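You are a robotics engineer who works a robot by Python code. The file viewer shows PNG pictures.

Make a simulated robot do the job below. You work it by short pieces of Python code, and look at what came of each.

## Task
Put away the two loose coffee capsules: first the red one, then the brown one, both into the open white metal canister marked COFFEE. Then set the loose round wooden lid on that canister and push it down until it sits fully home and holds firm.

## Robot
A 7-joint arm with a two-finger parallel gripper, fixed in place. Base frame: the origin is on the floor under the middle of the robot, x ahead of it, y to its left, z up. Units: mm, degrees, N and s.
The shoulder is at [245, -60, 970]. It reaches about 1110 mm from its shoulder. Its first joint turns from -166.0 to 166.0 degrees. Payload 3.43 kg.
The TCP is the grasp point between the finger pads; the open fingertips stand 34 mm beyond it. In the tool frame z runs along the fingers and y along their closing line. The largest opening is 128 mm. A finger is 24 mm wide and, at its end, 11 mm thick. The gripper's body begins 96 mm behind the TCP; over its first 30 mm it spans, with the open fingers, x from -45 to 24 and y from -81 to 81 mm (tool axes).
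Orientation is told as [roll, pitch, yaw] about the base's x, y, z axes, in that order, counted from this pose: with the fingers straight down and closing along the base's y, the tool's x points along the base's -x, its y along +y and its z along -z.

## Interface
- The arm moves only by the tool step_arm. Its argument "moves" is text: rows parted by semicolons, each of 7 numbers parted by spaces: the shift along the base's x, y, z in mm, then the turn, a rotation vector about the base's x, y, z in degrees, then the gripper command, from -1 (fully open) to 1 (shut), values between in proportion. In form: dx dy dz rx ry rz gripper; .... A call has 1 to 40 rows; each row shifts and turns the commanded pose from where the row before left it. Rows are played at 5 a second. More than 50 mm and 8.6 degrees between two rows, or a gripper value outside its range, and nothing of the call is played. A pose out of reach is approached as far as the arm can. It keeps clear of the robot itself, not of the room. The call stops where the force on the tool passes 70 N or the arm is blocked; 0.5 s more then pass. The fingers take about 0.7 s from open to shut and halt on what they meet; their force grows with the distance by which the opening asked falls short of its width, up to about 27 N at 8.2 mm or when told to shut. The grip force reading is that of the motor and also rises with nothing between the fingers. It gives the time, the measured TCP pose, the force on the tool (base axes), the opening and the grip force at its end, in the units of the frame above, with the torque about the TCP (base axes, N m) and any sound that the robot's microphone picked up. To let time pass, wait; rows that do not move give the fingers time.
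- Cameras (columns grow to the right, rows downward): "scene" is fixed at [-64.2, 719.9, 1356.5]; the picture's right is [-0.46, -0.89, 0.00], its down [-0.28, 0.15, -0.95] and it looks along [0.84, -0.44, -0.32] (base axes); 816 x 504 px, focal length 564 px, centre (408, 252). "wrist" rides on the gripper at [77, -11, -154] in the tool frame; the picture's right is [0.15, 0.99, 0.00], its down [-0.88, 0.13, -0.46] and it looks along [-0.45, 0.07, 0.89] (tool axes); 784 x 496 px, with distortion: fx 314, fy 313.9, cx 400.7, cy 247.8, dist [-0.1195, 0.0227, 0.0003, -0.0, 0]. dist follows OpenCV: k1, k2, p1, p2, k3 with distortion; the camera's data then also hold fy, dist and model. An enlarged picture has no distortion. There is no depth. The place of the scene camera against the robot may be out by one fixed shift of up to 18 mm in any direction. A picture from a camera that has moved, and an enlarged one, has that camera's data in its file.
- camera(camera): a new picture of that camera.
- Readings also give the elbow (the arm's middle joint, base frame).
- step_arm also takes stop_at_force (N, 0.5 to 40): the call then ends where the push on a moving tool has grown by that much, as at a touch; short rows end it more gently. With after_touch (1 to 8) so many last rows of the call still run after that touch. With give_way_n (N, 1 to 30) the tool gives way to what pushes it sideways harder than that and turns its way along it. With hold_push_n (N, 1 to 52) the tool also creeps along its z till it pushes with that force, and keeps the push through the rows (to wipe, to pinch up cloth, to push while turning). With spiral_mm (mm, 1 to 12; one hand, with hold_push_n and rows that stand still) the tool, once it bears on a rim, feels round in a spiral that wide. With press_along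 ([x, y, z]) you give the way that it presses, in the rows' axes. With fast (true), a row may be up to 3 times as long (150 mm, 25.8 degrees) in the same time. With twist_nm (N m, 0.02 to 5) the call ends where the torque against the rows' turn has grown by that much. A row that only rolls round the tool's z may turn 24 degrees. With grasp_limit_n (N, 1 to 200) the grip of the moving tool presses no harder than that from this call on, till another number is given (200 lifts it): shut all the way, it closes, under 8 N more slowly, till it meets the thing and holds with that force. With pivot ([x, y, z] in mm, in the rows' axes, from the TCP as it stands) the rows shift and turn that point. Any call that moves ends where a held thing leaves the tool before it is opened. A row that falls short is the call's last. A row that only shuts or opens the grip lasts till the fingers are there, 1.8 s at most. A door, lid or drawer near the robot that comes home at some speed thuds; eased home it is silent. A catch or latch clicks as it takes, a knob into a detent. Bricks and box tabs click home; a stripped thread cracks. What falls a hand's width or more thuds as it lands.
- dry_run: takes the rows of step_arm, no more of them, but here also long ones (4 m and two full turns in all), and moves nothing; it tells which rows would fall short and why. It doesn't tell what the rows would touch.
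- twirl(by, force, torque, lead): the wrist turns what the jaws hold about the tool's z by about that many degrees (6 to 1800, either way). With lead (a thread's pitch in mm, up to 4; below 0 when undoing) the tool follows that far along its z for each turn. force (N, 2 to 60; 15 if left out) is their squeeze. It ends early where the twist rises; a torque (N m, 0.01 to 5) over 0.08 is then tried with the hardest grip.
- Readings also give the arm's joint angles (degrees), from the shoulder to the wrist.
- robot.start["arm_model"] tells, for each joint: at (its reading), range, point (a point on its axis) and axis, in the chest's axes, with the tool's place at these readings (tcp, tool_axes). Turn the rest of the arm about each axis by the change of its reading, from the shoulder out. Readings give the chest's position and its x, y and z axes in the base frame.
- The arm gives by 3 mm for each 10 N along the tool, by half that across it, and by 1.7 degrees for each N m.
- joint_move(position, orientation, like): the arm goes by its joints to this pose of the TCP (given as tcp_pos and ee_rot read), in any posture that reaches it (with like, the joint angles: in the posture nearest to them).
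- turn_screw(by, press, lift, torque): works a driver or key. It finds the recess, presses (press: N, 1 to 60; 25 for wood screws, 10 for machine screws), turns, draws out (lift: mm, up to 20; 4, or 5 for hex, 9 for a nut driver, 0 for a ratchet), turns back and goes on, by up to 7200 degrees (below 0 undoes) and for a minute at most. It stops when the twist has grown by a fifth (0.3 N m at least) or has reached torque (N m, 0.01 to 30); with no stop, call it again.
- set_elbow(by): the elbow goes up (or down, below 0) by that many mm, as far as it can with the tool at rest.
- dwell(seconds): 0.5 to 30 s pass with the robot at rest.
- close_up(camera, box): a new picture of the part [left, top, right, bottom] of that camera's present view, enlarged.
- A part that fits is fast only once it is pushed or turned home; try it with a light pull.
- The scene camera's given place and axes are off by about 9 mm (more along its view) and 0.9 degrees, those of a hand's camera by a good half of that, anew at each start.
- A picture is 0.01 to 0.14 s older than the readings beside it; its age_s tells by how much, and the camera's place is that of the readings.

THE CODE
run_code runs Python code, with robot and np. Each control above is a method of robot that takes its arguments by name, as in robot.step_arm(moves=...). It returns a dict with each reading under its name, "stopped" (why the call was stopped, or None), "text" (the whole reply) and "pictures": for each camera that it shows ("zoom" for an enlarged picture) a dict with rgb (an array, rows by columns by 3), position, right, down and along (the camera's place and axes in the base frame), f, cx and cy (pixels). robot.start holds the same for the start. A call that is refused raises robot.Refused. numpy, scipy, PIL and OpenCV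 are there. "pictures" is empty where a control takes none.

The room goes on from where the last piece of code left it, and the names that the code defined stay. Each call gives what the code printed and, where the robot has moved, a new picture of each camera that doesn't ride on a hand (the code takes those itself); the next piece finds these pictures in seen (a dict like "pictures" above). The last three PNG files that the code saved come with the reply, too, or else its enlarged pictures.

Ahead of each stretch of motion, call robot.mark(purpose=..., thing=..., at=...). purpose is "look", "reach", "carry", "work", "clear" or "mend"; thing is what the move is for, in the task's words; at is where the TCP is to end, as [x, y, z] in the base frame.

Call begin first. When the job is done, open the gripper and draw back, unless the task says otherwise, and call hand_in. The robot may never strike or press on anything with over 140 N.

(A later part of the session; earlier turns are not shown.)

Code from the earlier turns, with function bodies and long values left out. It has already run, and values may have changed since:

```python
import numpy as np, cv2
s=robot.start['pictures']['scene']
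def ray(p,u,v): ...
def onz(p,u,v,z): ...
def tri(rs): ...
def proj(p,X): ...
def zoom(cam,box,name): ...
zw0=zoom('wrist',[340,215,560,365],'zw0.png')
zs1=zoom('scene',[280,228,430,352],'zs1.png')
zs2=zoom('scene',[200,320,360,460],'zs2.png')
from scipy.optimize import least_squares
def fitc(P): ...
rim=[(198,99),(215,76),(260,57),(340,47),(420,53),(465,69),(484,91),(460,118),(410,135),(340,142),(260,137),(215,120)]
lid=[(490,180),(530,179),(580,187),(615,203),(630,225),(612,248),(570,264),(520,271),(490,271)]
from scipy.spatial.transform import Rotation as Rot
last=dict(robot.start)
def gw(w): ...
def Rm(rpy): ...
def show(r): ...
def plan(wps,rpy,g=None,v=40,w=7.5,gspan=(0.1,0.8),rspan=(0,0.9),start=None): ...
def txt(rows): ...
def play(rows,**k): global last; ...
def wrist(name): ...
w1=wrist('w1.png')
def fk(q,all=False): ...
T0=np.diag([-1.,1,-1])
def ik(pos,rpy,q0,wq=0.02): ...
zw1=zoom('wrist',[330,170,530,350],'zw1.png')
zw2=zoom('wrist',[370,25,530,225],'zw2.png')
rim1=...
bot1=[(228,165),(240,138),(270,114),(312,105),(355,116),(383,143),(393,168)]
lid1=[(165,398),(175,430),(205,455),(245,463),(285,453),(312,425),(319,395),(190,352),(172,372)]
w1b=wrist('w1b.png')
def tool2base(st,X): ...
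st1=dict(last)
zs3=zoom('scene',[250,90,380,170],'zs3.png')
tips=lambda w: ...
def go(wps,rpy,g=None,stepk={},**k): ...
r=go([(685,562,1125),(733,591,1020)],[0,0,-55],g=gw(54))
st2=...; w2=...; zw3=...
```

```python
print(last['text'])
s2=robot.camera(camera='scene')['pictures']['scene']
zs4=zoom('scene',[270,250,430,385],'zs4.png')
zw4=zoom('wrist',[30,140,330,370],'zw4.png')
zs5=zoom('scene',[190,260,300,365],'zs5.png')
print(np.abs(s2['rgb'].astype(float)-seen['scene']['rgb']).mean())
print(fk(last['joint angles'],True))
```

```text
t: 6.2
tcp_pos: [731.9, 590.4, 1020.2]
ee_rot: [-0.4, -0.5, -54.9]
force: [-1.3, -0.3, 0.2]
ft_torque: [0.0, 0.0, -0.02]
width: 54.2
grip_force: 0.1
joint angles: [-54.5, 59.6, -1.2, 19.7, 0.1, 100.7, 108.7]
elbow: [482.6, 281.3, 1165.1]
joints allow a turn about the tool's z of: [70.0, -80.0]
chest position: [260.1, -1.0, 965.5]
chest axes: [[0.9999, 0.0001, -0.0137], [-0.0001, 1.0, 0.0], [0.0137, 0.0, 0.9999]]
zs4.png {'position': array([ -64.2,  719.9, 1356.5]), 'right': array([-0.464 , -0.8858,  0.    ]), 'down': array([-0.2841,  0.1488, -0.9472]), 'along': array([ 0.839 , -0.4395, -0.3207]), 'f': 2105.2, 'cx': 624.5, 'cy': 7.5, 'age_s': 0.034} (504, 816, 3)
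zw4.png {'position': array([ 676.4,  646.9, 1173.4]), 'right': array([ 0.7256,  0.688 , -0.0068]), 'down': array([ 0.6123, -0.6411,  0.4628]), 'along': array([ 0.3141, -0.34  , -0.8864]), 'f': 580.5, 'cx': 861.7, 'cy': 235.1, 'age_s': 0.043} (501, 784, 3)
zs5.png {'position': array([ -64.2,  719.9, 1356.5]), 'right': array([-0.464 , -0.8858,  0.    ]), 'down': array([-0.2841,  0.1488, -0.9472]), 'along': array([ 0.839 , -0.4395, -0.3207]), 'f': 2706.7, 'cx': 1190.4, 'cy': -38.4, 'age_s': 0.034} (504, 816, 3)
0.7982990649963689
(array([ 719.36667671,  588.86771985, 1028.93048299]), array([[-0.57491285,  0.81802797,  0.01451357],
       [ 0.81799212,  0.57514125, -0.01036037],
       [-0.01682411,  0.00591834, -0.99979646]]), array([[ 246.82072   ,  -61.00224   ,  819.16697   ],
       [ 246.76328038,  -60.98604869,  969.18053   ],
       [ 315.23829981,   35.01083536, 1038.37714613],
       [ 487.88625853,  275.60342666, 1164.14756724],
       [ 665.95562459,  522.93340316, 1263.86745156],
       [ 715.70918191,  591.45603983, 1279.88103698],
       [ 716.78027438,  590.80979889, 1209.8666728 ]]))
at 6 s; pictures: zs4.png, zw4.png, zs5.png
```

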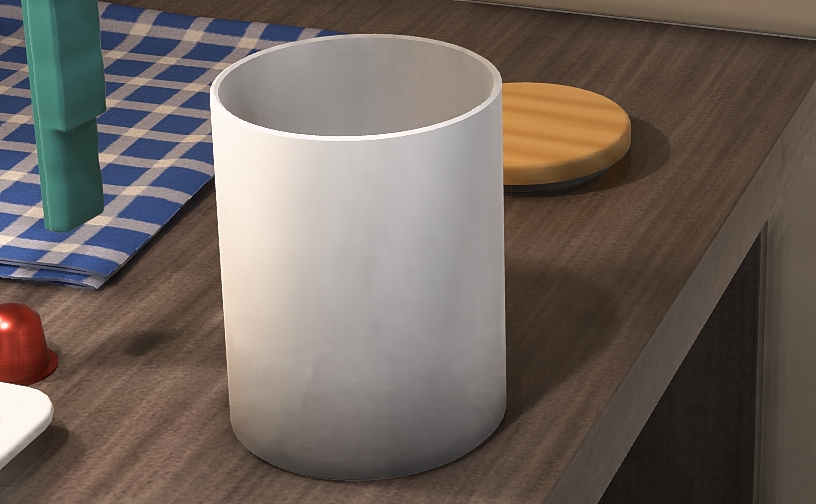

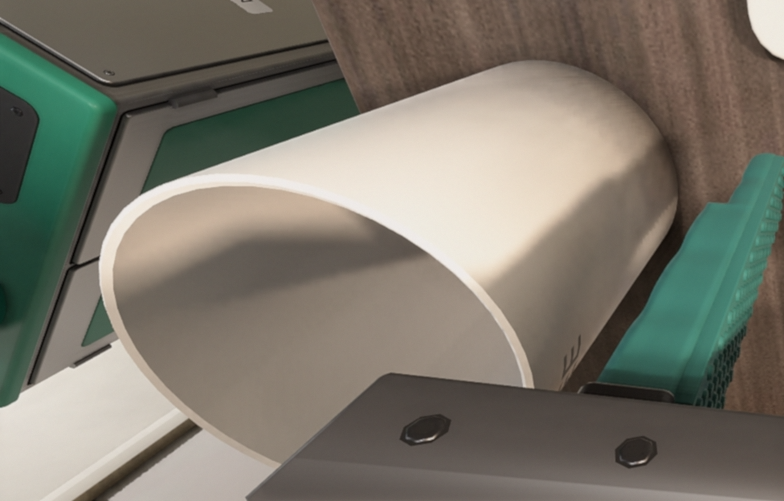

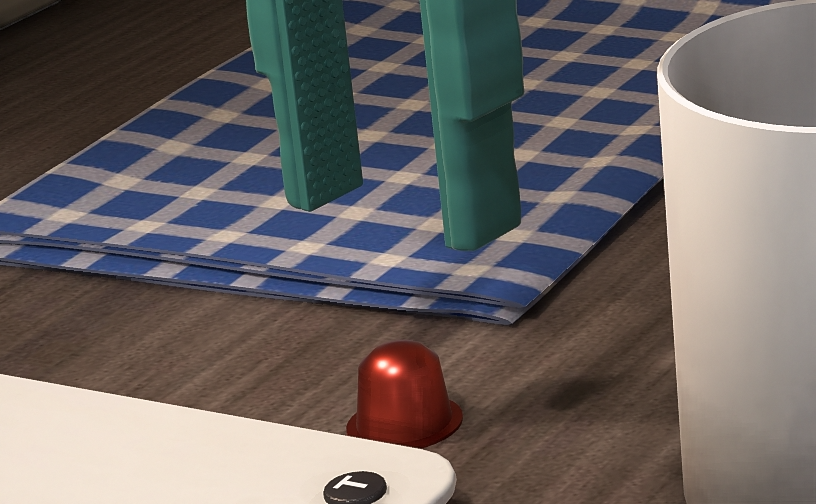

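```python
def toolR(st): return Rm(st['ee_rot']).as_matrix()@T0
def corr(p,x,kind):
    # x: 3 shift + 3 rotvec(deg) in the camera's own axes
    A=np.c_[p['right'],p['down'],p['along']]
    U,_,Vt=np.linalg.svd(A);A=U@Vt
    B=A@Rot.from_rotvec(x[3:6],degrees=True).as_matrix()
    q=dict(p);q['position']=np.array(p['position'])+A@x[:3];q['right'],q['down'],q['along']=B.T;return q
st0=dict(robot.start)
obs=[('T',zw0,'w',597.5,331),('T',zw2,'w',466.5,345),('T',zw3,'w',294,48),('T',zs2,'s',242,149),
('R',zw0,'w',526,384),('R',zw1,'w',538,84),('R',zw3,'w',393.5,243.5),('R',zs2,'s',279,100),
('B',zw2,'w',261,87),('B',zs2,'s',510,442),('B',zw0,'w',620,59),
('L1',zw2,'w',500,204),('L1',zs2,'s',77,263),('L2',zw2,'w',536,214),('L2',zs2,'s',77,263)][:11]
obs+=[('L1',zw2,'w',500,204),('L1',zs2,'s',134,274),('L2',zw2,'w',536,214),('L2',zs2,'s',77,263),('L3',zw2,'w',464,303),('L3',zs2,'s',230,189),('L3',w2,'w',352,80),('L4',zw2,'w',499,311),('L4',zs2,'s',178,180),('L4',w2,'w',385,79)]
fo=[(st1,zw1,'w',1,-33,171,98),(st1,zw1,'w',1,33,456,139),(st2,zw3,'w',1,-27.1,268,272),(st2,zw3,'w',1,27.1,476,301),(st0,zw0,'w',1,64,548,37),(st0,zw0,'w',-1,64,517,135),
(st1,zs3,'s',-1,33,271,385),(st1,zs3,'s',1,33,226,402),(st1,zs3,'s',1,-33,565,420),(st2,zs5,'s',-1,27.1,362,185),(st2,zs5,'s',1,27.1,311,210),(st2,zs5,'s',1,-27.1,444,246),(st0,s,'s',1,64,566,102),(st0,s,'s',1,-64,650,97)][:12]
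names=sorted({o[0] for o in obs})
def res(x):
    c={'w':x[:6],'s':x[6:12]};hw,dw=x[12:14];P=dict(zip(names,x[14:].reshape(-1,3)));r=[]
    for n,p,k,u,v in obs: r+=list((proj(corr(p,c[k],k),P[n])[0]-[u,v])/p['f']*(500 if k=='w' else 900))
    for st,p,k,sx,y,u,v in fo: r+=list((proj(corr(p,c[k],k),tool2base(st,[sx*hw,y+np.sign(y)*dw,34]))[0]-[u,v])/p['f']*(400 if k=='w' else 700))
    r+=list(x[:3]/3)+list(x[3:6]/.4)+list(x[6:9]/12)+list(x[9:12]/.6)+[(hw-12)/1,dw/1,(P['R'][2]-P['B'][2])/.5]
    return np.array(r)
x0=np.r_[np.zeros(12),12,0,np.concatenate([tri([ray(o[1],o[3],o[4]) for o in obs if o[0]==n])[0] for n in names])]
sol=least_squares(res,x0,loss='soft_l1');x=sol.x
print(x[:14].round(2));print(dict(zip(names,x[14:].reshape(-1,3).round(1))));print(res(x).round(1))
cw,cs=x[:6],x[6:12]
W=lambda p:corr(p,cw,'w');S=lambda p:corr(p,cs,'s')
ZC=x[14:].reshape(-1,3)[names.index('R')][2]
rim4=[(210,92),(228,65),(280,42),(350,34),(430,39),(480,56),(502,82),(480,113),(425,134),(350,141),(280,133),(228,114)]
bot4=[(231,425),(250,455),(300,475),(360,480),(425,472),(480,447),(506,412)]
rimw=[(99,270),(110,228),(150,190),(215,174),(290,182),(370,207),(450,255),(505,315),(533,380),(110,320),(150,385),(220,440)]
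botw=[(530,61),(580,70),(630,100),(665,140),(678,190)]
print('bot',fitc([onz(S(zs4),*q,ZC) for q in bot4]),fitc([onz(W(zw4),*q,ZC) for q in botw]),'old',fitc([onz(W(zw1),*q,ZC) for q in bot1]))
for Z in range(1050,1076,5): print(Z,fitc([onz(S(zs4),*q,Z) for q in rim4]),fitc([onz(W(zw4),*q,Z) for q in rimw]),'old',fitc([onz(S(zs1),*q,Z) for q in rim]),fitc([onz(W(zw1),*q,Z) for q in rim1]))
for Z in (935,940,945,950): print(Z,'lid',fitc([onz(W(zw1),*q,Z) for q in lid1]),fitc([onz(S(zs1),*q,Z) for q in lid]))
print('flange',np.linalg.norm(onz(W(zw3),344,243,ZC)-onz(W(zw3),443,243,ZC)))
```

```text
[ 3.44 -2.5  -1.26  0.15 -0.49  0.14 -5.9  18.1  -1.03 -0.43 -0.15 -0.4
 11.5   0.98]
{'B': array([474.7, 576.7, 911. ]), 'L1': array([602.5, 672.4, 927.7]), 'L2': array([618.9, 689.5, 927.8]), 'L3': array([644.6, 630.6, 928.2]), 'L4': array([661.3, 647.2, 927.7]), 'R': array([738.6, 594.1, 911. ]), 'T': array([670.6, 621.2, 929.2])}
[ 0.3  0.1  0.3  0.4 -0.1 -0.1  0.3  0.3  0.7 -1.   0.2  0.1 -0.   0.3
  0.1  0.1 -0.6 -0.7 -0.6  0.1 -1.8  1.6  0.1 -0.   0.1  0.   0.1 -0.
  0.1  0.   0.2 -0.4  0.6 -0.1  0.2  0.  -0.9  0.8  0.4 -0.1  0.3 -0.7
 -0.5  2.7 -0.5  1.8  1.  -1.1  2.5 -1.4 -0.5 -0.2 -0.5  0.   0.  -0.2
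  0.1  0.   0.  -0.1 -0.7 -0.2 -1.1  0.3 -0.   0.   1.1 -0.8 -0.4  0.4
 -1.2  0.4 -0.5  1.5 -0.1 -0.7 -0.2 -0.7 -0.5  1.   0.1]
bot (array([640.2, 474.2,  55.2]), np.float64(0.6)) (array([640.6, 472.1,  55.8]), np.float64(0.6)) old (array([726.6, 437.6,  55.1]), np.float64(0.3))
1050 (array([640. , 474. ,  55.5]), np.float64(2.5)) (array([640.8, 474.4,  55.2]), np.float64(0.7)) old (array([727.3, 437.7,  55.8]), np.float64(1.6)) (array([726.1, 438.2,  54.9]), np.float64(1.3))
1055 (array([627.8, 478.4,  54.6]), np.float64(2.5)) (array([642.2, 481.6,  53. ]), np.float64(0.7)) old (array([713.6, 442.7,  54.8]), np.float64(1.5)) (array([723.3, 439.8,  54.1]), np.float64(1.3))
1060 (array([615.6, 482.8,  53.6]), np.float64(2.4)) (array([643.7, 488.8,  50.8]), np.float64(0.7)) old (array([699.9, 447.7,  53.9]), np.float64(1.5)) (array([720.6, 441.3,  53.4]), np.float64(1.3))
1065 (array([603.3, 487.2,  52.7]), np.float64(2.4)) (array([645.2, 495.9,  48.5]), np.float64(0.7)) old (array([686.2, 452.7,  52.9]), np.float64(1.5)) (array([717.8, 442.9,  52.6]), np.float64(1.3))
1070 (array([591.1, 491.6,  51.7]), np.float64(2.3)) (array([646.6, 503.1,  46.3]), np.float64(0.6)) old (array([672.5, 457.8,  52. ]), np.float64(1.4)) (array([715. , 444.4,  51.9]), np.float64(1.3))
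1075 (array([578.9, 496. ,  50.8]), np.float64(2.3)) (array([648.1, 510.3,  44. ]), np.float64(0.6)) old (array([658.8, 462.8,  51. ]), np.float64(1.4)) (array([712.3, 446. ,  51.1]), np.float64(1.2))
935 lid (array([841.3, 314.5,  55.4]), np.float64(1.2)) (array([832.9, 319.7,  56.4]), np.float64(0.6))
940 lid (array([838. , 317. ,  54.8]), np.float64(1.2)) (array([821.8, 324.7,  55.7]), np.float64(0.6))
945 lid (array([834.7, 319.5,  54.3]), np.float64(1.2)) (array([810.7, 329.8,  55. ]), np.float64(0.6))
950 lid (array([831.4, 321.9,  53.7]), np.float64(1.1)) (array([799.5, 334.8,  54.3]), np.float64(0.6))
flange 35.6032801573719
at 6 s; pictures: none, as the robot has not moved
```

```python
robot.mark(purpose='reach',thing='red coffee capsule',at=[738.6,594.1,951])
r=go([(738.6,594.1,990),(738.6,594.1,951)],[0,0,-49],v=18,rspan=(0,0.6))
if r:
    st3=dict(last);w3=wrist('w3.png');zw5=zoom('wrist',[310,140,510,300],'zw5.png');zs6=zoom('scene',[195,290,305,375],'zs6.png')
```

```text
7 every row is in reach
{'t': 8.4, 'tcp_pos': [738.1, 594.6, 951.8], 'ee_rot': [0.5, 0.4, -49.0], 'force': [0.6, 0.3, 0.6], 'ft_torque': [0.02, 0.01, 0.02], 'width': 54.2, 'grip_force': 0.0, 'joint angles': [-53.7, 56.2, -0.6, 36.4, -2.3, 86.4, 104.7], 'stopped': None}
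zw5.png {'position': array([ 677.6,  643.8, 1105.3]), 'right': array([0.6505, 0.7595, 0.0089]), 'down': array([ 0.6752, -0.5836,  0.4512]), 'along': array([ 0.3479, -0.2875, -0.8923]), 'f': 958.5, 'cx': 361.9, 'cy': 339.0, 'age_s': 0.033} (501, 784, 3)
zs6.png {'position': array([ -64.2,  719.9, 1356.5]), 'right': array([-0.464 , -0.8858,  0.    ]), 'down': array([-0.2841,  0.1488, -0.9472]), 'along': array([ 0.839 , -0.4395, -0.3207]), 'f': 3343.5, 'cx': 1344.8, 'cy': -225.3, 'age_s': 0.024} (504, 816, 3)
at 8 s; pictures: scene, w3.png, zw5.png, zs6.png
```

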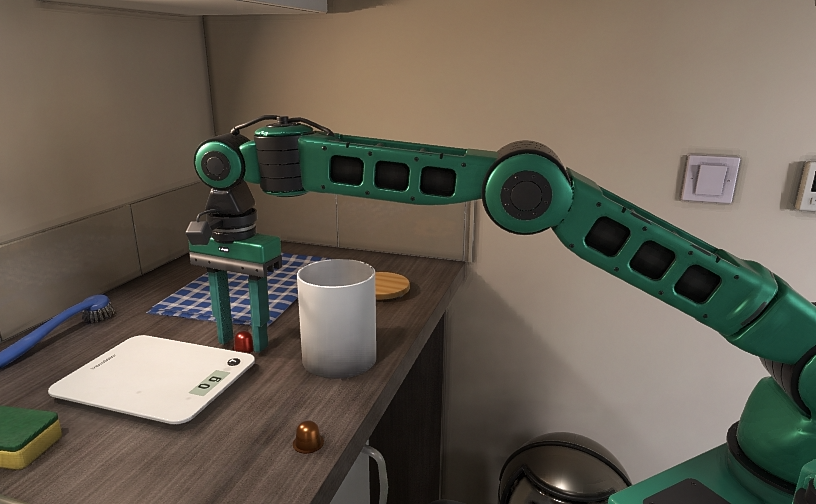

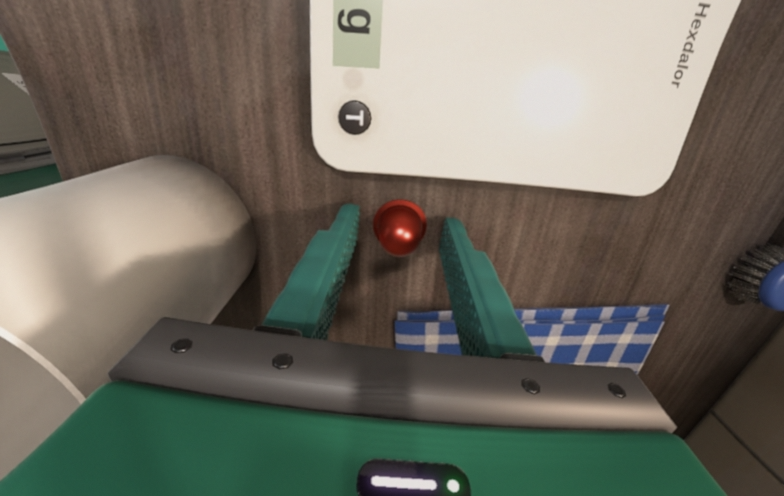

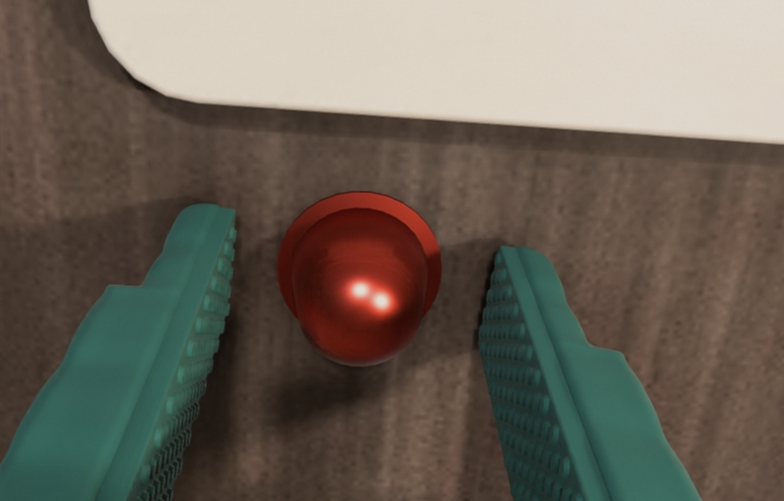

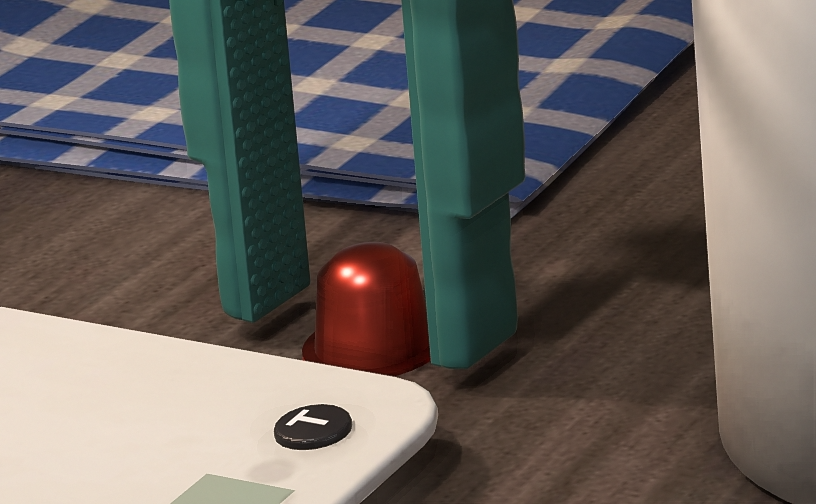

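```python
r=play(np.array([[0,0,0,0,0,0,1.0]]),grasp_limit_n=9)
zw6=zoom('wrist',[310,140,510,300],'zw6.png')
CAN=np.array([640.5,474.0]);dx=np.array([np.cos(np.radians(-49)),np.sin(np.radians(-49))])
tgt=CAN+18*dx
def clear(X):
    X=np.vstack([np.linspace(X[i],X[i+1],8) for i in range(len(X)-1)])
    d=np.linalg.norm(X[:,:2]-CAN,axis=1)
    return np.c_[d,X[:,2]][::6].round().tolist()
wps=[(737,592,1020),(712,560,1125),(670,495,1135),(*tgt,1112)]
rows,X=plan(wps,[0,0,-49],v=35);print(len(rows),robot.dry_run(moves=txt(rows))['text']);print(clear(X))
```

```text
{'t': 10.9, 'tcp_pos': [739.7, 594.1, 951.9], 'ee_rot': [0.4, 0.6, -49.2], 'force': [0.3, 0.3, 0.7], 'ft_torque': [0.0, -0.03, 0.03], 'width': 27.4, 'grip_force': 7.7, 'joint angles': [-53.6, 56.4, -0.3, 35.9, -2.1, 86.7, 104.7], 'stopped': None}
  > mean force: [0.13, 0.01, -0.04]
zw6.png {'position': array([ 680.4,  643.8, 1106.7]), 'right': array([0.6529, 0.7575, 0.0065]), 'down': array([ 0.6753, -0.5859,  0.448 ]), 'along': array([ 0.3432, -0.2881, -0.894 ]), 'f': 958.5, 'cx': 361.9, 'cy': 339.0, 'age_s': 0.022} (501, 784, 3)
12 would fall short: row 5 (row 5: the arm is stretched; short by 21.0 mm and 0.0 degrees; another posture of the arm reaches the last pose)
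[[156.0, 952.0], [156.0, 957.0], [155.0, 968.0], [154.0, 983.0], [152.0, 1003.0], [146.0, 1030.0], [139.0, 1052.0], [131.0, 1073.0], [122.0, 1094.0], [104.0, 1115.0], [84.0, 1125.0], [63.0, 1130.0], [41.0, 1131.0], [23.0, 1124.0], [17.0, 1118.0], [17.0, 1114.0]]
at 11 s; pictures: scene, zw6.png
```

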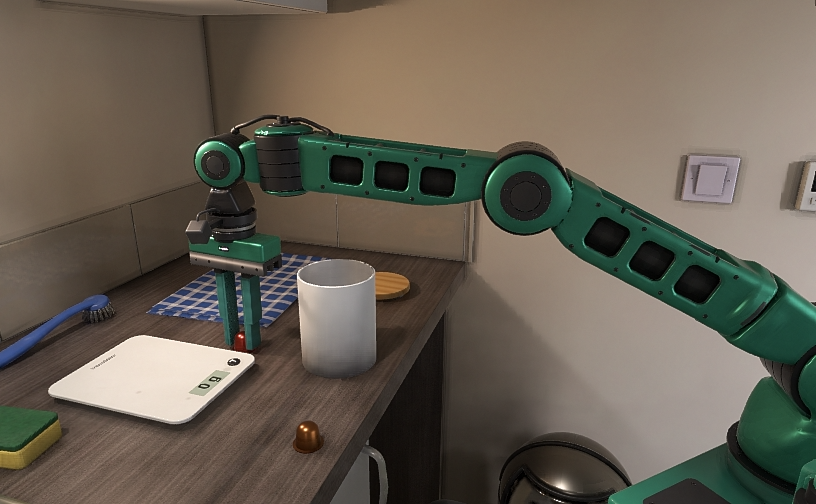

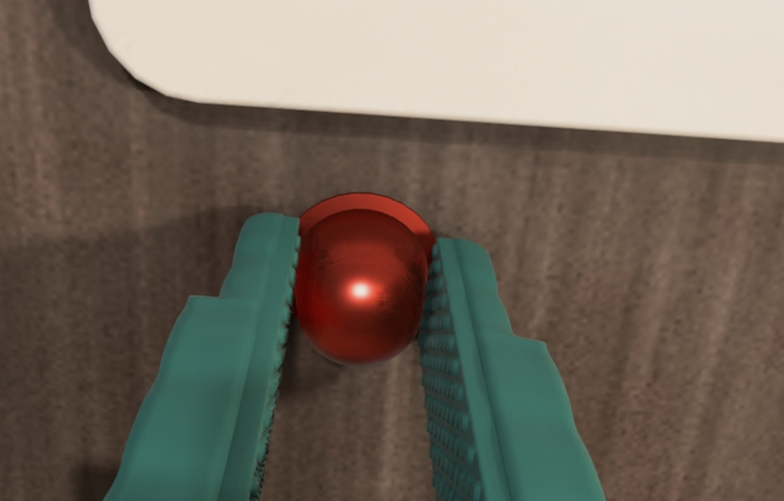

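```python
wps=[(735,590,990),(712,566,1050),(703,556,1118),(668,495,1130),(*tgt,1110)]
rows,X=plan(wps,[0,0,-49],v=32);print(clear(X))
robot.mark(purpose='carry',thing='red coffee capsule',at=[*map(float,tgt),966])
r=go(wps,[0,0,-49],v=32)
if r:
    st4=dict(last);w4=wrist('w4.png');zw7=zoom('wrist',[270,110,540,340],'zw7.png');zs7=zoom('scene',[270,200,430,385],'zs7.png')
```

```text
[[156.0, 952.0], [155.0, 957.0], [153.0, 967.0], [150.0, 981.0], [143.0, 999.0], [132.0, 1023.0], [123.0, 1043.0], [115.0, 1063.0], [110.0, 1085.0], [98.0, 1107.0], [80.0, 1119.0], [60.0, 1125.0], [39.0, 1126.0], [22.0, 1120.0], [17.0, 1115.0], [17.0, 1112.0]]
12 every row is in reach
{'t': 14.3, 'tcp_pos': [652.6, 460.9, 1109.6], 'ee_rot': [0.2, 0.1, -49.2], 'force': [-0.9, -0.4, -0.1], 'ft_torque': [-0.01, -0.02, 0.0], 'width': 27.4, 'grip_force': 7.5, 'joint angles': [-53.9, 26.9, -1.6, 67.3, -2.6, 85.2, 104.2], 'stopped': None}
zw7.png {'position': array([ 592.4,  511.7, 1265.1]), 'right': array([0.6531, 0.7573, 0.0032]), 'down': array([ 0.6738, -0.583 ,  0.4541]), 'along': array([ 0.3458, -0.2944, -0.8909]), 'f': 655.3, 'cx': 382.1, 'cy': 302.0, 'age_s': 0.04} (501, 784, 3)
zs7.png {'position': array([ -64.2,  719.9, 1356.5]), 'right': array([-0.464 , -0.8858,  0.    ]), 'down': array([-0.2841,  0.1488, -0.9472]), 'along': array([ 0.839 , -0.4395, -0.3207]), 'f': 1536.2, 'cx': 566.0, 'cy': 141.7, 'age_s': 0.031} (504, 816, 3)
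at 14 s; pictures: scene, w4.png, zw7.png, zs7.png
```

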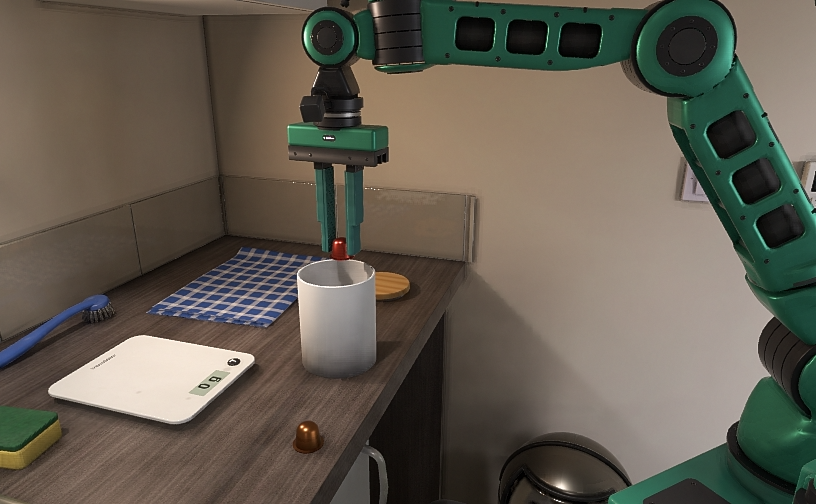

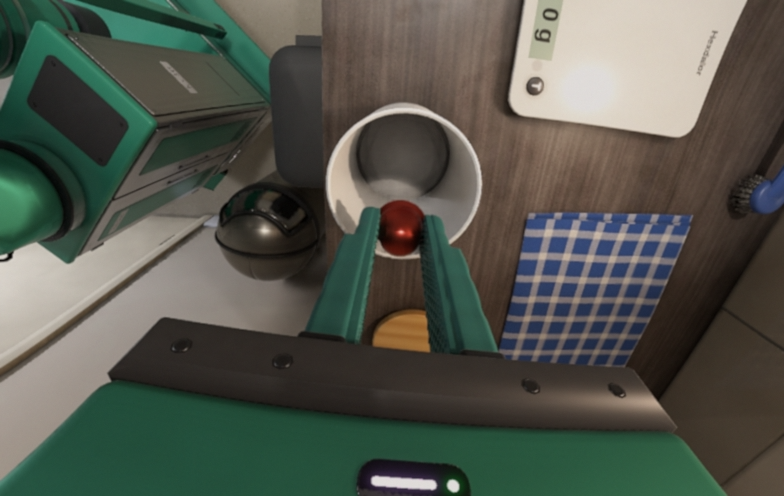

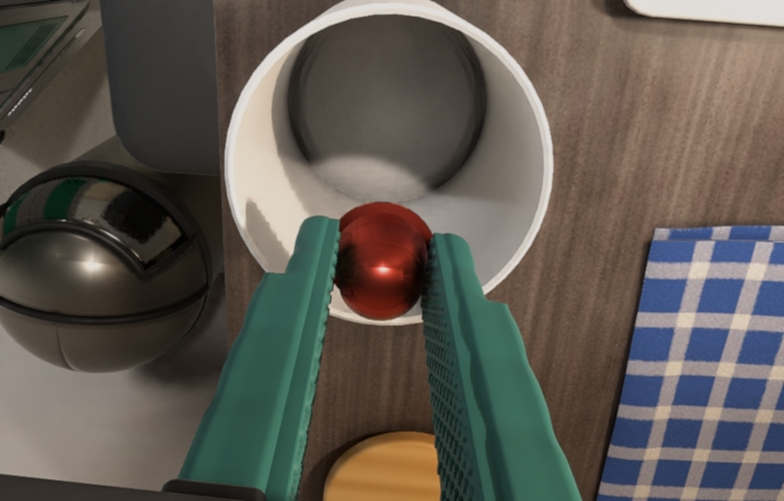

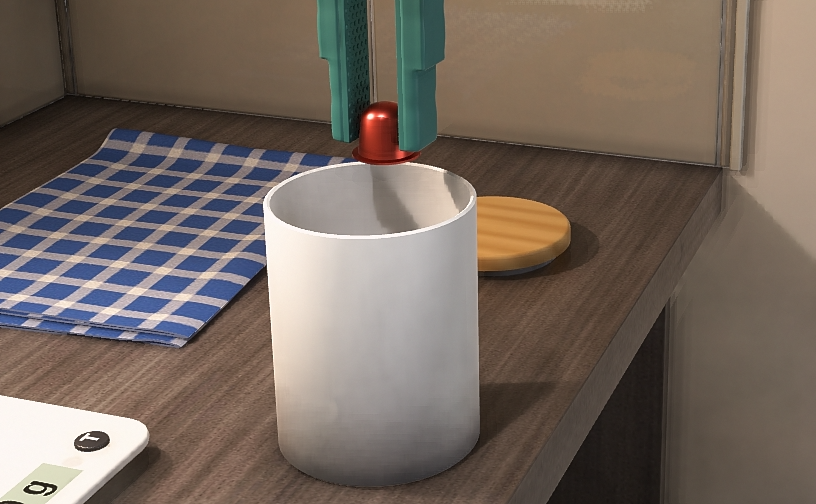

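```python
rim7=[(225,165),(238,100),(280,42),(335,10),(390,2),(450,12),(505,48),(542,110),(553,170),(543,222),(510,275),(385,325),(258,262),(235,220)]
rim7i=[(232,165),(245,103),(286,50),(338,21),(390,14),(448,24),(499,56),(534,113),(544,170)]
flo=[(287,100),(300,155),(340,192),(440,185),(475,150),(487,95),(470,42)]
for Z in (1046,1050,1054): print(Z,fitc([onz(W(zw7),*q,Z) for q in rim7]),fitc([onz(W(zw7),*q,Z) for q in rim7i]))
for Z in (912,916,920,925): print(Z,fitc([onz(W(zw7),*q,Z) for q in flo]))
print(onz(W(w4),535,86,929.2))
```

```text
1046 (array([642.4, 474.8,  56.1]), np.float64(0.8)) (array([642.2, 474.4,  53.3]), np.float64(0.4))
1050 (array([641.4, 475.5,  55.1]), np.float64(0.8)) (array([641.3, 475.1,  52.3]), np.float64(0.4))
1054 (array([640.5, 476.3,  54.1]), np.float64(0.8)) (array([640.4, 475.9,  51.3]), np.float64(0.4))
912 (array([641.4, 474.8,  52.6]), np.float64(0.9))
916 (array([640.8, 475.3,  52. ]), np.float64(0.9))
920 (array([640.3, 475.8,  51.4]), np.float64(0.9))
925 (array([639.6, 476.4,  50.7]), np.float64(0.9))
[671.74300389 622.45250872 929.2       ]
at 14 s; pictures: none, as the robot has not moved
```

```python
CAN=np.array([641.0,475.0]);tgt=CAN+17*dx
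robot.mark(purpose='carry',thing='red coffee capsule',at=[*map(float,tgt),963])
r=go([(*tgt,963)],[0,0,-49],v=25)
if r:
    zw8=zoom('wrist',[270,110,540,340],'zw8.png');zs8=zoom('scene',[270,200,430,385],'zs8.png')
```

```text
9 every row is in reach
{'t': 16.4, 'tcp_pos': [650.7, 461.5, 962.7], 'ee_rot': [0.1, -0.2, -48.7], 'force': [0.7, -0.2, 0.0], 'ft_torque': [0.0, -0.01, 0.02], 'width': 27.4, 'grip_force': 7.4, 'joint angles': [-56.4, 30.0, -5.4, 83.3, -4.5, 66.2, 104.6], 'stopped': None}
zw8.png {'position': array([ 589.7,  512.3, 1116.1]), 'right': array([0.6466, 0.7628, 0.0028]), 'down': array([ 0.6769, -0.5753,  0.4592]), 'along': array([ 0.3519, -0.295 , -0.8883]), 'f': 655.3, 'cx': 382.1, 'cy': 302.0, 'age_s': 0.03} (501, 784, 3)
zs8.png {'position': array([ -64.2,  719.9, 1356.5]), 'right': array([-0.464 , -0.8858,  0.    ]), 'down': array([-0.2841,  0.1488, -0.9472]), 'along': array([ 0.839 , -0.4395, -0.3207]), 'f': 1536.2, 'cx': 566.0, 'cy': 141.7, 'age_s': 0.021} (504, 816, 3)
at 16 s; pictures: scene, zw8.png, zs8.png
```

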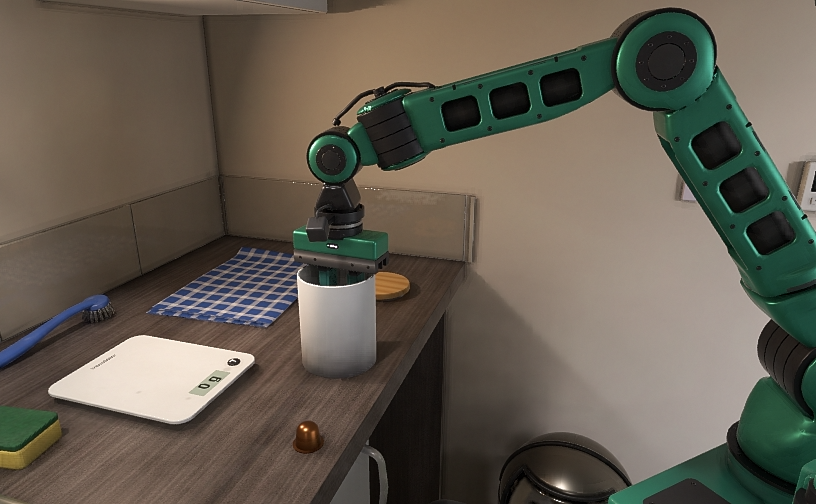

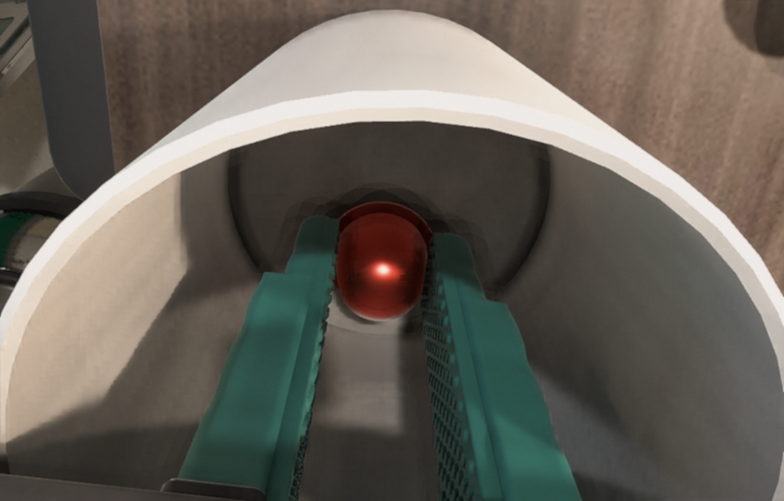

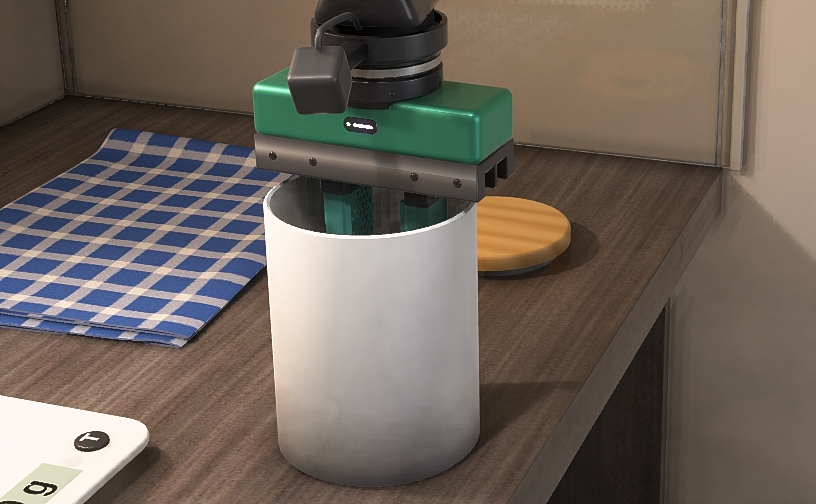

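```python
robot.mark(purpose='clear',thing='red coffee capsule',at=[*map(float,tgt),1105])
r=play(np.array([[0,0,0,0,0,0,gw(37)],[0,0,0,0,0,0,gw(37)]]))
if r['width']>33:
    p=last['tcp_pos']
    r=go([(p[0],p[1],1105)],[0,0,-49],v=40)
    zw9=zoom('wrist',[270,90,540,320],'zw9.png');st5=dict(last)
    BR=np.array([475.0,577.0])
    robot.mark(purpose='reach',thing='brown coffee capsule',at=[475,577,950])
    r=go([(600,495,1125),(490,568,1100),(*BR,1010)],[0,0,-49],g=gw(54),v=42,gspan=(0.3,0.8))
    st6=dict(last);zw10=zoom('wrist',[290,100,530,300],'zw10.png')
```

```text
{'t': 17.4, 'tcp_pos': [651.2, 461.9, 963.1], 'ee_rot': [0.1, -0.2, -48.7], 'force': [-0.2, 0.1, 0.3], 'ft_torque': [0.0, 0.02, 0.02], 'width': 37.5, 'grip_force': 0.1, 'joint angles': [-56.3, 30.1, -5.3, 83.1, -4.6, 66.3, 104.6], 'stopped': None}
  > mean force: [-0.22, 0.12, -0.07]
6 every row is in reach
{'t': 19.1, 'tcp_pos': [651.6, 461.8, 1106.2], 'ee_rot': [-0.2, -0.1, -49.2], 'force': [-0.3, 0.3, 0.1], 'ft_torque': [0.0, -0.02, 0.04], 'width': 37.5, 'grip_force': 0.0, 'joint angles': [-54.4, 27.3, -2.3, 67.1, -3.4, 85.4, 105.0], 'stopped': None}
zw9.png {'position': array([ 592. ,  515.5, 1260.3]), 'right': array([ 0.6528,  0.7576, -0.0049]), 'down': array([ 0.6748, -0.5784,  0.4584]), 'along': array([ 0.3444, -0.3026, -0.8888]), 'f': 651.9, 'cx': 382.0, 'cy': 346.7, 'age_s': 0.035} (501, 784, 3)
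10 every row is in reach
{'t': 21.4, 'tcp_pos': [474.0, 576.5, 1008.6], 'ee_rot': [-0.2, 0.0, -49.0], 'force': [-0.6, 0.5, -0.6], 'ft_torque': [-0.01, 0.02, -0.03], 'width': 53.6, 'grip_force': 0.1, 'joint angles': [-70.7, 31.3, 3.2, 74.6, 8.7, 73.8, 114.0], 'stopped': None}
zw10.png {'position': array([ 415.5,  627.9, 1163.3]), 'right': array([ 6.504e-01,  7.596e-01, -7.000e-04]), 'down': array([ 0.676 , -0.5783,  0.4567]), 'along': array([ 0.3465, -0.2975, -0.8896]), 'f': 753.9, 'cx': 367.6, 'cy': 372.7, 'age_s': 0.025} (501, 784, 3)
at 21 s; pictures: scene, zw9.png, zw10.png
```

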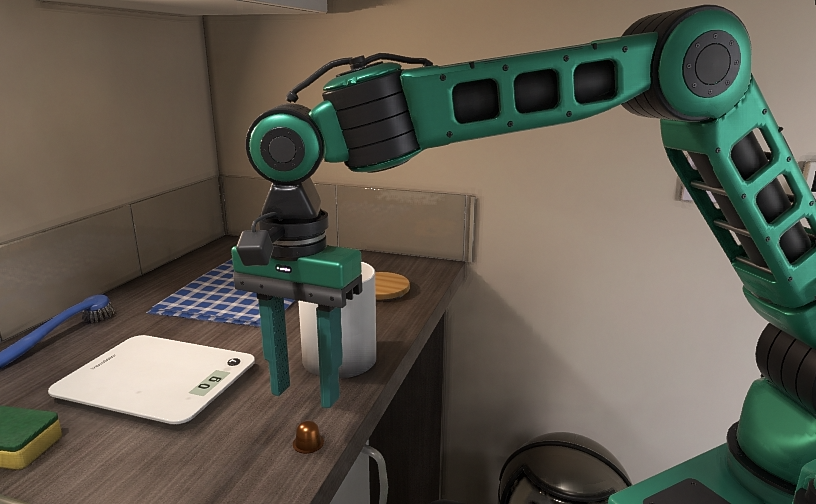

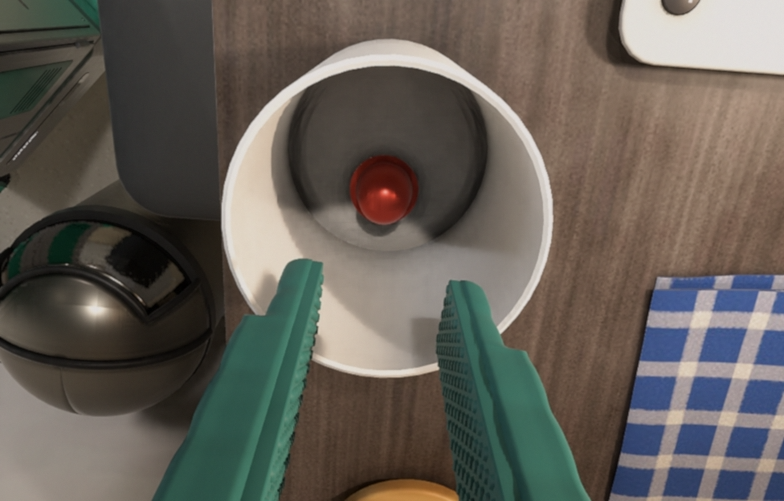

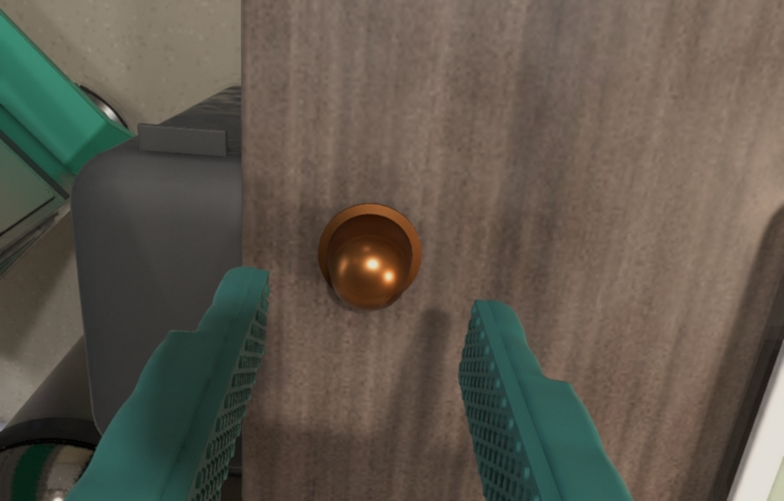

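```python
B=onz(W(zw10),370,253.5,911);print(B,'red in can',onz(W(zw9),384,187,914))
assert np.linalg.norm(B[:2]-BR)<6
r=go([(B[0],B[1],951)],[0,0,-49],v=18)
if r and not r['stopped']:
    zw11=zoom('wrist',[310,140,510,300],'zw11.png');print(onz(W(zw11),360,267,911))
    r=play(np.array([[0,0,0,0,0,0,1.0]]),grasp_limit_n=9)
    zw12=zoom('wrist',[310,140,510,300],'zw12.png')
```

```text
[477.05014465 577.76877028 911.        ] red in can [652.23629046 463.64084216 914.        ]
6 every row is in reach
{'t': 23.0, 'tcp_pos': [477.8, 578.2, 951.4], 'ee_rot': [0.2, 0.1, -49.0], 'force': [0.6, 0.1, -0.2], 'ft_torque': [0.03, 0.02, -0.01], 'width': 53.6, 'grip_force': 0.1, 'joint angles': [-71.0, 33.3, 1.2, 79.6, 3.7, 66.6, 117.6], 'stopped': None}
zw11.png {'position': array([ 418.5,  629. , 1105.5]), 'right': array([0.6514, 0.7587, 0.0048]), 'down': array([ 0.6739, -0.5817,  0.4554]), 'along': array([ 0.3484, -0.2935, -0.8903]), 'f': 958.5, 'cx': 361.9, 'cy': 339.0, 'age_s': 0.051} (501, 784, 3)
[479.37304765 579.63062056 911.        ]
{'t': 25.5, 'tcp_pos': [477.5, 578.0, 951.1], 'ee_rot': [0.1, 0.2, -49.1], 'force': [-0.3, 1.0, 0.8], 'ft_torque': [0.04, 0.01, -0.01], 'width': 27.4, 'grip_force': 6.8, 'joint angles': [-70.8, 33.3, 1.5, 79.6, 3.6, 66.7, 117.7], 'stopped': None}
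  > mean force: [0.1, -0.02, -0.06]
zw12.png {'position': array([ 417.7,  628.6, 1105.9]), 'right': array([0.6511, 0.759 , 0.0014]), 'down': array([ 0.6761, -0.5808,  0.4534]), 'along': array([ 0.3449, -0.2942, -0.8914]), 'f': 958.5, 'cx': 361.9, 'cy': 339.0, 'age_s': 0.023} (501, 784, 3)
at 26 s; pictures: scene, zw11.png, zw12.png
```

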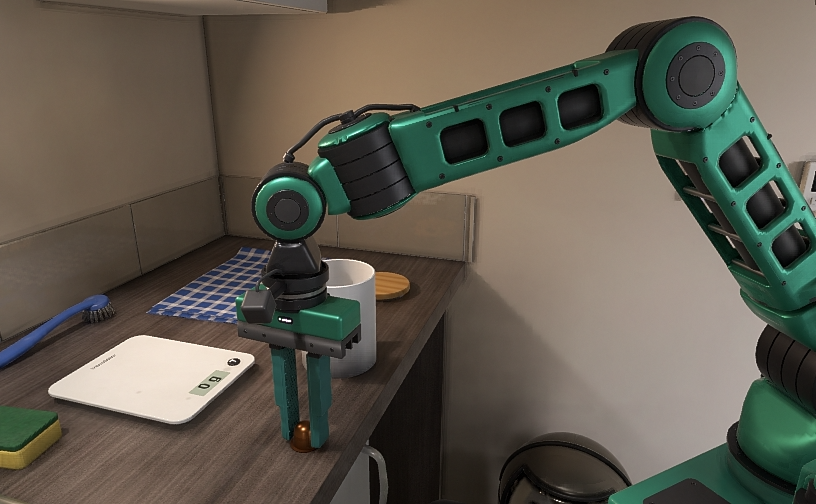

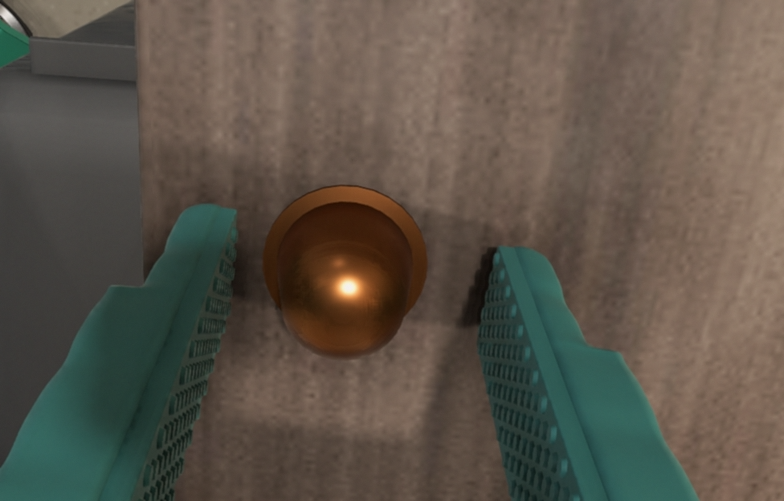

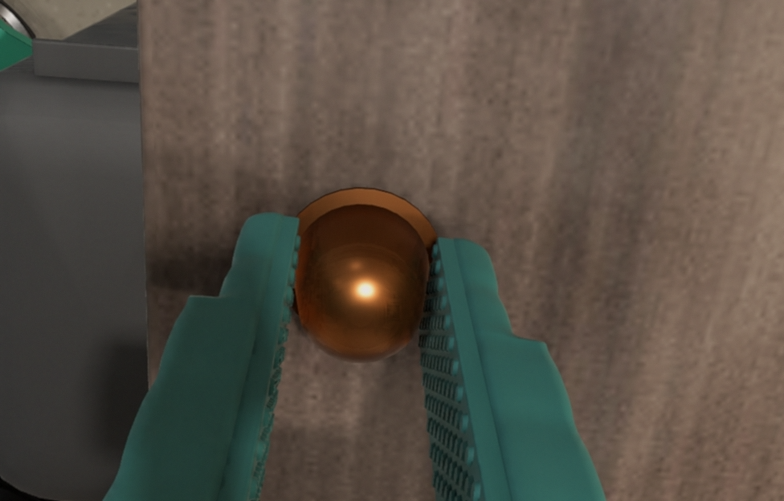

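```python
tgt2=CAN-19*dx
robot.mark(purpose='carry',thing='brown coffee capsule',at=[*map(float,tgt2),962])
wps=[(480,576,1030),(530,545,1125),(600,505,1130),(*tgt2,1108)]
rows,X=plan(wps,[0,0,-49],v=40);print(clear(X))
r=go(wps,[0,0,-49],v=40)
if r:
    st7=dict(last);zw13=zoom('wrist',[270,110,540,340],'zw13.png')
```

```text
[[193.0, 951.0], [193.0, 957.0], [192.0, 970.0], [191.0, 987.0], [189.0, 1010.0], [179.0, 1040.0], [168.0, 1064.0], [154.0, 1086.0], [137.0, 1107.0], [110.0, 1122.0], [85.0, 1127.0], [60.0, 1126.0], [39.0, 1121.0], [26.0, 1113.0], [21.0, 1109.0]]
11 every row is in reach
{'t': 28.2, 'tcp_pos': [627.6, 489.0, 1107.8], 'ee_rot': [0.4, -0.1, -48.9], 'force': [-0.1, 0.3, -0.3], 'ft_torque': [0.01, 0.03, -0.02], 'width': 27.4, 'grip_force': 7.6, 'joint angles': [-57.5, 28.3, -1.7, 65.4, 0.5, 85.7, 104.6], 'stopped': None}
zw13.png {'position': array([ 567.3,  538. , 1262.2]), 'right': array([0.6514, 0.7587, 0.0045]), 'down': array([ 0.6732, -0.5808,  0.4576]), 'along': array([ 0.3498, -0.2951, -0.8891]), 'f': 655.3, 'cx': 382.1, 'cy': 302.0, 'age_s': 0.028} (501, 784, 3)
at 28 s; pictures: scene, zw13.png
```

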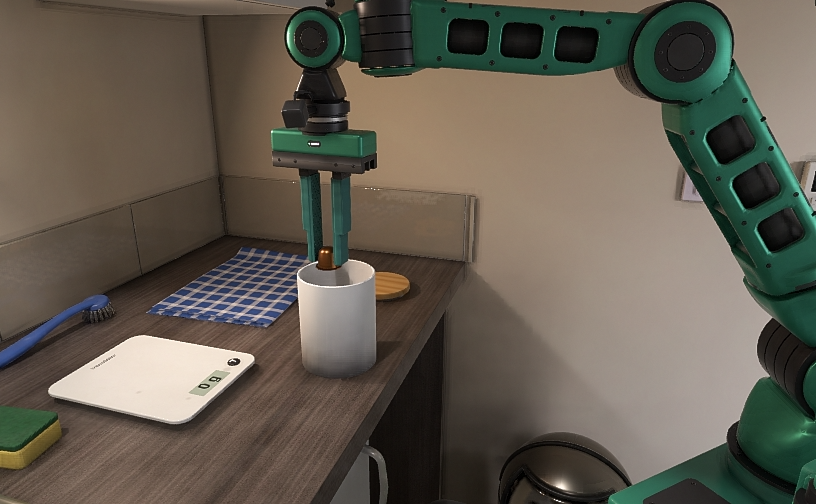

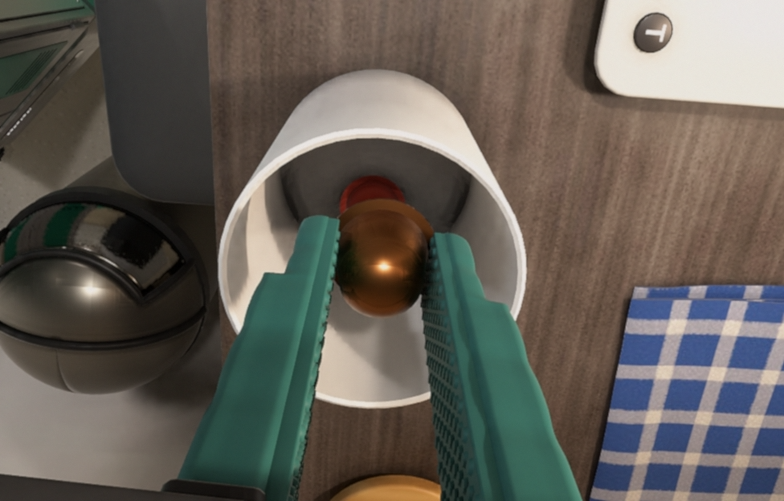

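```python
rim13=[(218,265),(232,205),(275,157),(330,133),(375,128),(430,137),(485,170),(518,225),(526,275),(375,408),(325,402),(425,400),(235,330)]
c,e=fitc([onz(W(zw13),*q,1050) for q in rim13]);print(c,e)
assert np.linalg.norm(c[:2]-CAN)<3
r=go([(*tgt2,962)],[0,0,-49],v=25)
if r:
    zw14=zoom('wrist',[270,110,540,340],'zw14.png');zs9=zoom('scene',[270,200,430,385],'zs9.png')
```

```text
[640.8 473.3  55.1] 0.6
9 every row is in reach
{'t': 30.4, 'tcp_pos': [630.7, 490.1, 962.3], 'ee_rot': [-0.1, -0.3, -49.2], 'force': [-0.9, -0.2, -0.5], 'ft_torque': [0.04, 0.01, 0.02], 'width': 27.4, 'grip_force': 7.3, 'joint angles': [-58.0, 31.5, -3.2, 80.8, -2.3, 67.4, 106.5], 'stopped': None}
zw14.png {'position': array([ 570.9,  542.4, 1115. ]), 'right': array([ 0.652 ,  0.7583, -0.0025]), 'down': array([ 0.6747, -0.5786,  0.4582]), 'along': array([ 0.346 , -0.3005, -0.8888]), 'f': 655.3, 'cx': 382.1, 'cy': 302.0, 'age_s': 0.052} (501, 784, 3)
zs9.png {'position': array([ -64.2,  719.9, 1356.5]), 'right': array([-0.464 , -0.8858,  0.    ]), 'down': array([-0.2841,  0.1488, -0.9472]), 'along': array([ 0.839 , -0.4395, -0.3207]), 'f': 1536.2, 'cx': 566.0, 'cy': 141.7, 'age_s': 0.043} (504, 816, 3)
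at 30 s; pictures: scene, zw14.png, zs9.png
```

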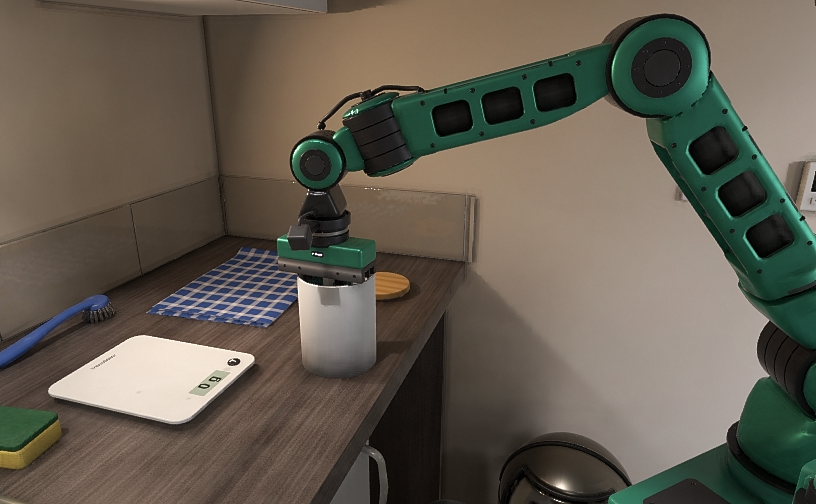

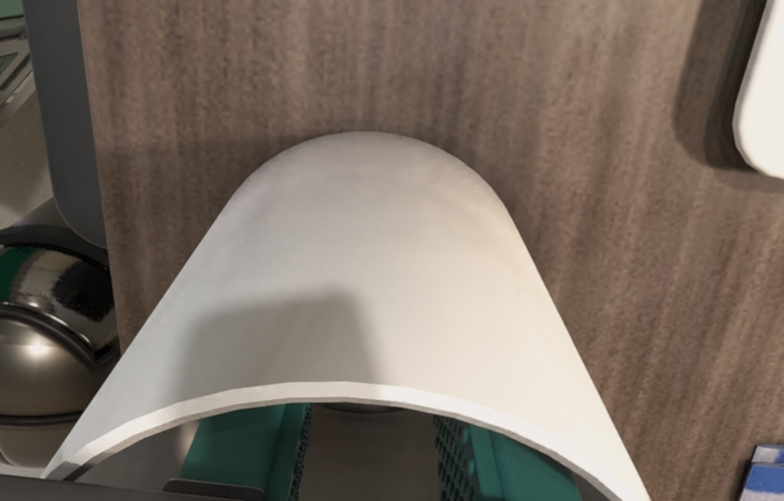

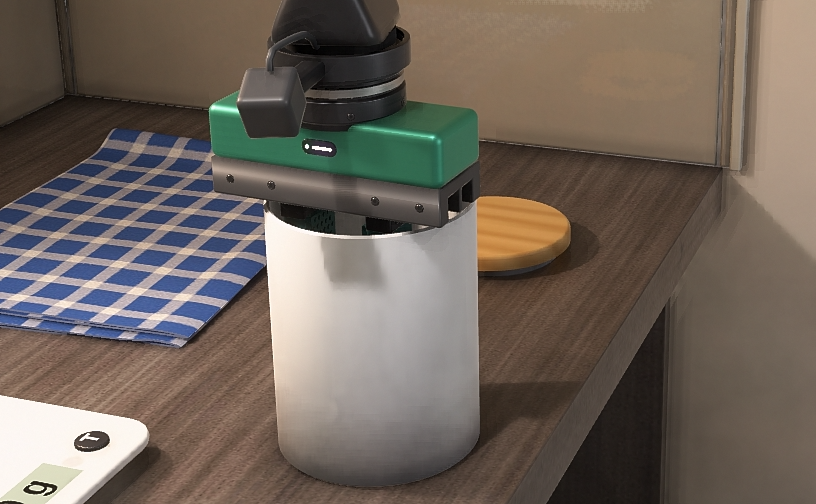

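```python
robot.mark(purpose='clear',thing='brown coffee capsule',at=[*map(float,CAN+8*dx),1125])
r=play(np.array([[0,0,0,0,0,0,gw(35)],[0,0,0,0,0,0,gw(35)]]))
if r['width']>32:
    p=last['tcp_pos']
    r=go([(p[0],p[1],1085),(p[0],p[1],1118),(*(CAN+8*dx),1128)],[0,0,-49],v=38)
    zw15=zoom('wrist',[300,90,510,280],'zw15.png');st8=dict(last);w8=wrist('w8.png')
```

```text
{'t': 31.1, 'tcp_pos': [630.6, 489.7, 962.7], 'ee_rot': [-0.1, -0.2, -49.2], 'force': [-0.6, 0.4, -0.1], 'ft_torque': [0.02, -0.02, 0.04], 'width': 34.7, 'grip_force': 0.1, 'joint angles': [-57.9, 31.5, -3.1, 80.9, -2.4, 67.4, 106.6], 'stopped': None}
  > mean force: [0.18, -0.11, -0.03]
8 every row is in reach
{'t': 33.0, 'tcp_pos': [643.8, 469.4, 1128.0], 'ee_rot': [0.0, 0.1, -48.4], 'force': [0.6, 0.6, 0.0], 'ft_torque': [-0.02, -0.02, 0.02], 'width': 34.7, 'grip_force': 0.0, 'joint angles': [-54.7, 27.5, -1.2, 63.7, -1.9, 88.3, 104.0], 'stopped': None}
zw15.png {'position': array([ 583.5,  520.3, 1281.7]), 'right': array([ 6.443e-01,  7.649e-01, -1.000e-04]), 'down': array([ 0.6815, -0.574 ,  0.4538]), 'along': array([ 0.347 , -0.2925, -0.8911]), 'f': 794.6, 'cx': 380.1, 'cy': 418.4, 'age_s': 0.023} (501, 784, 3)
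at 33 s; pictures: scene, zw15.png, w8.png
```

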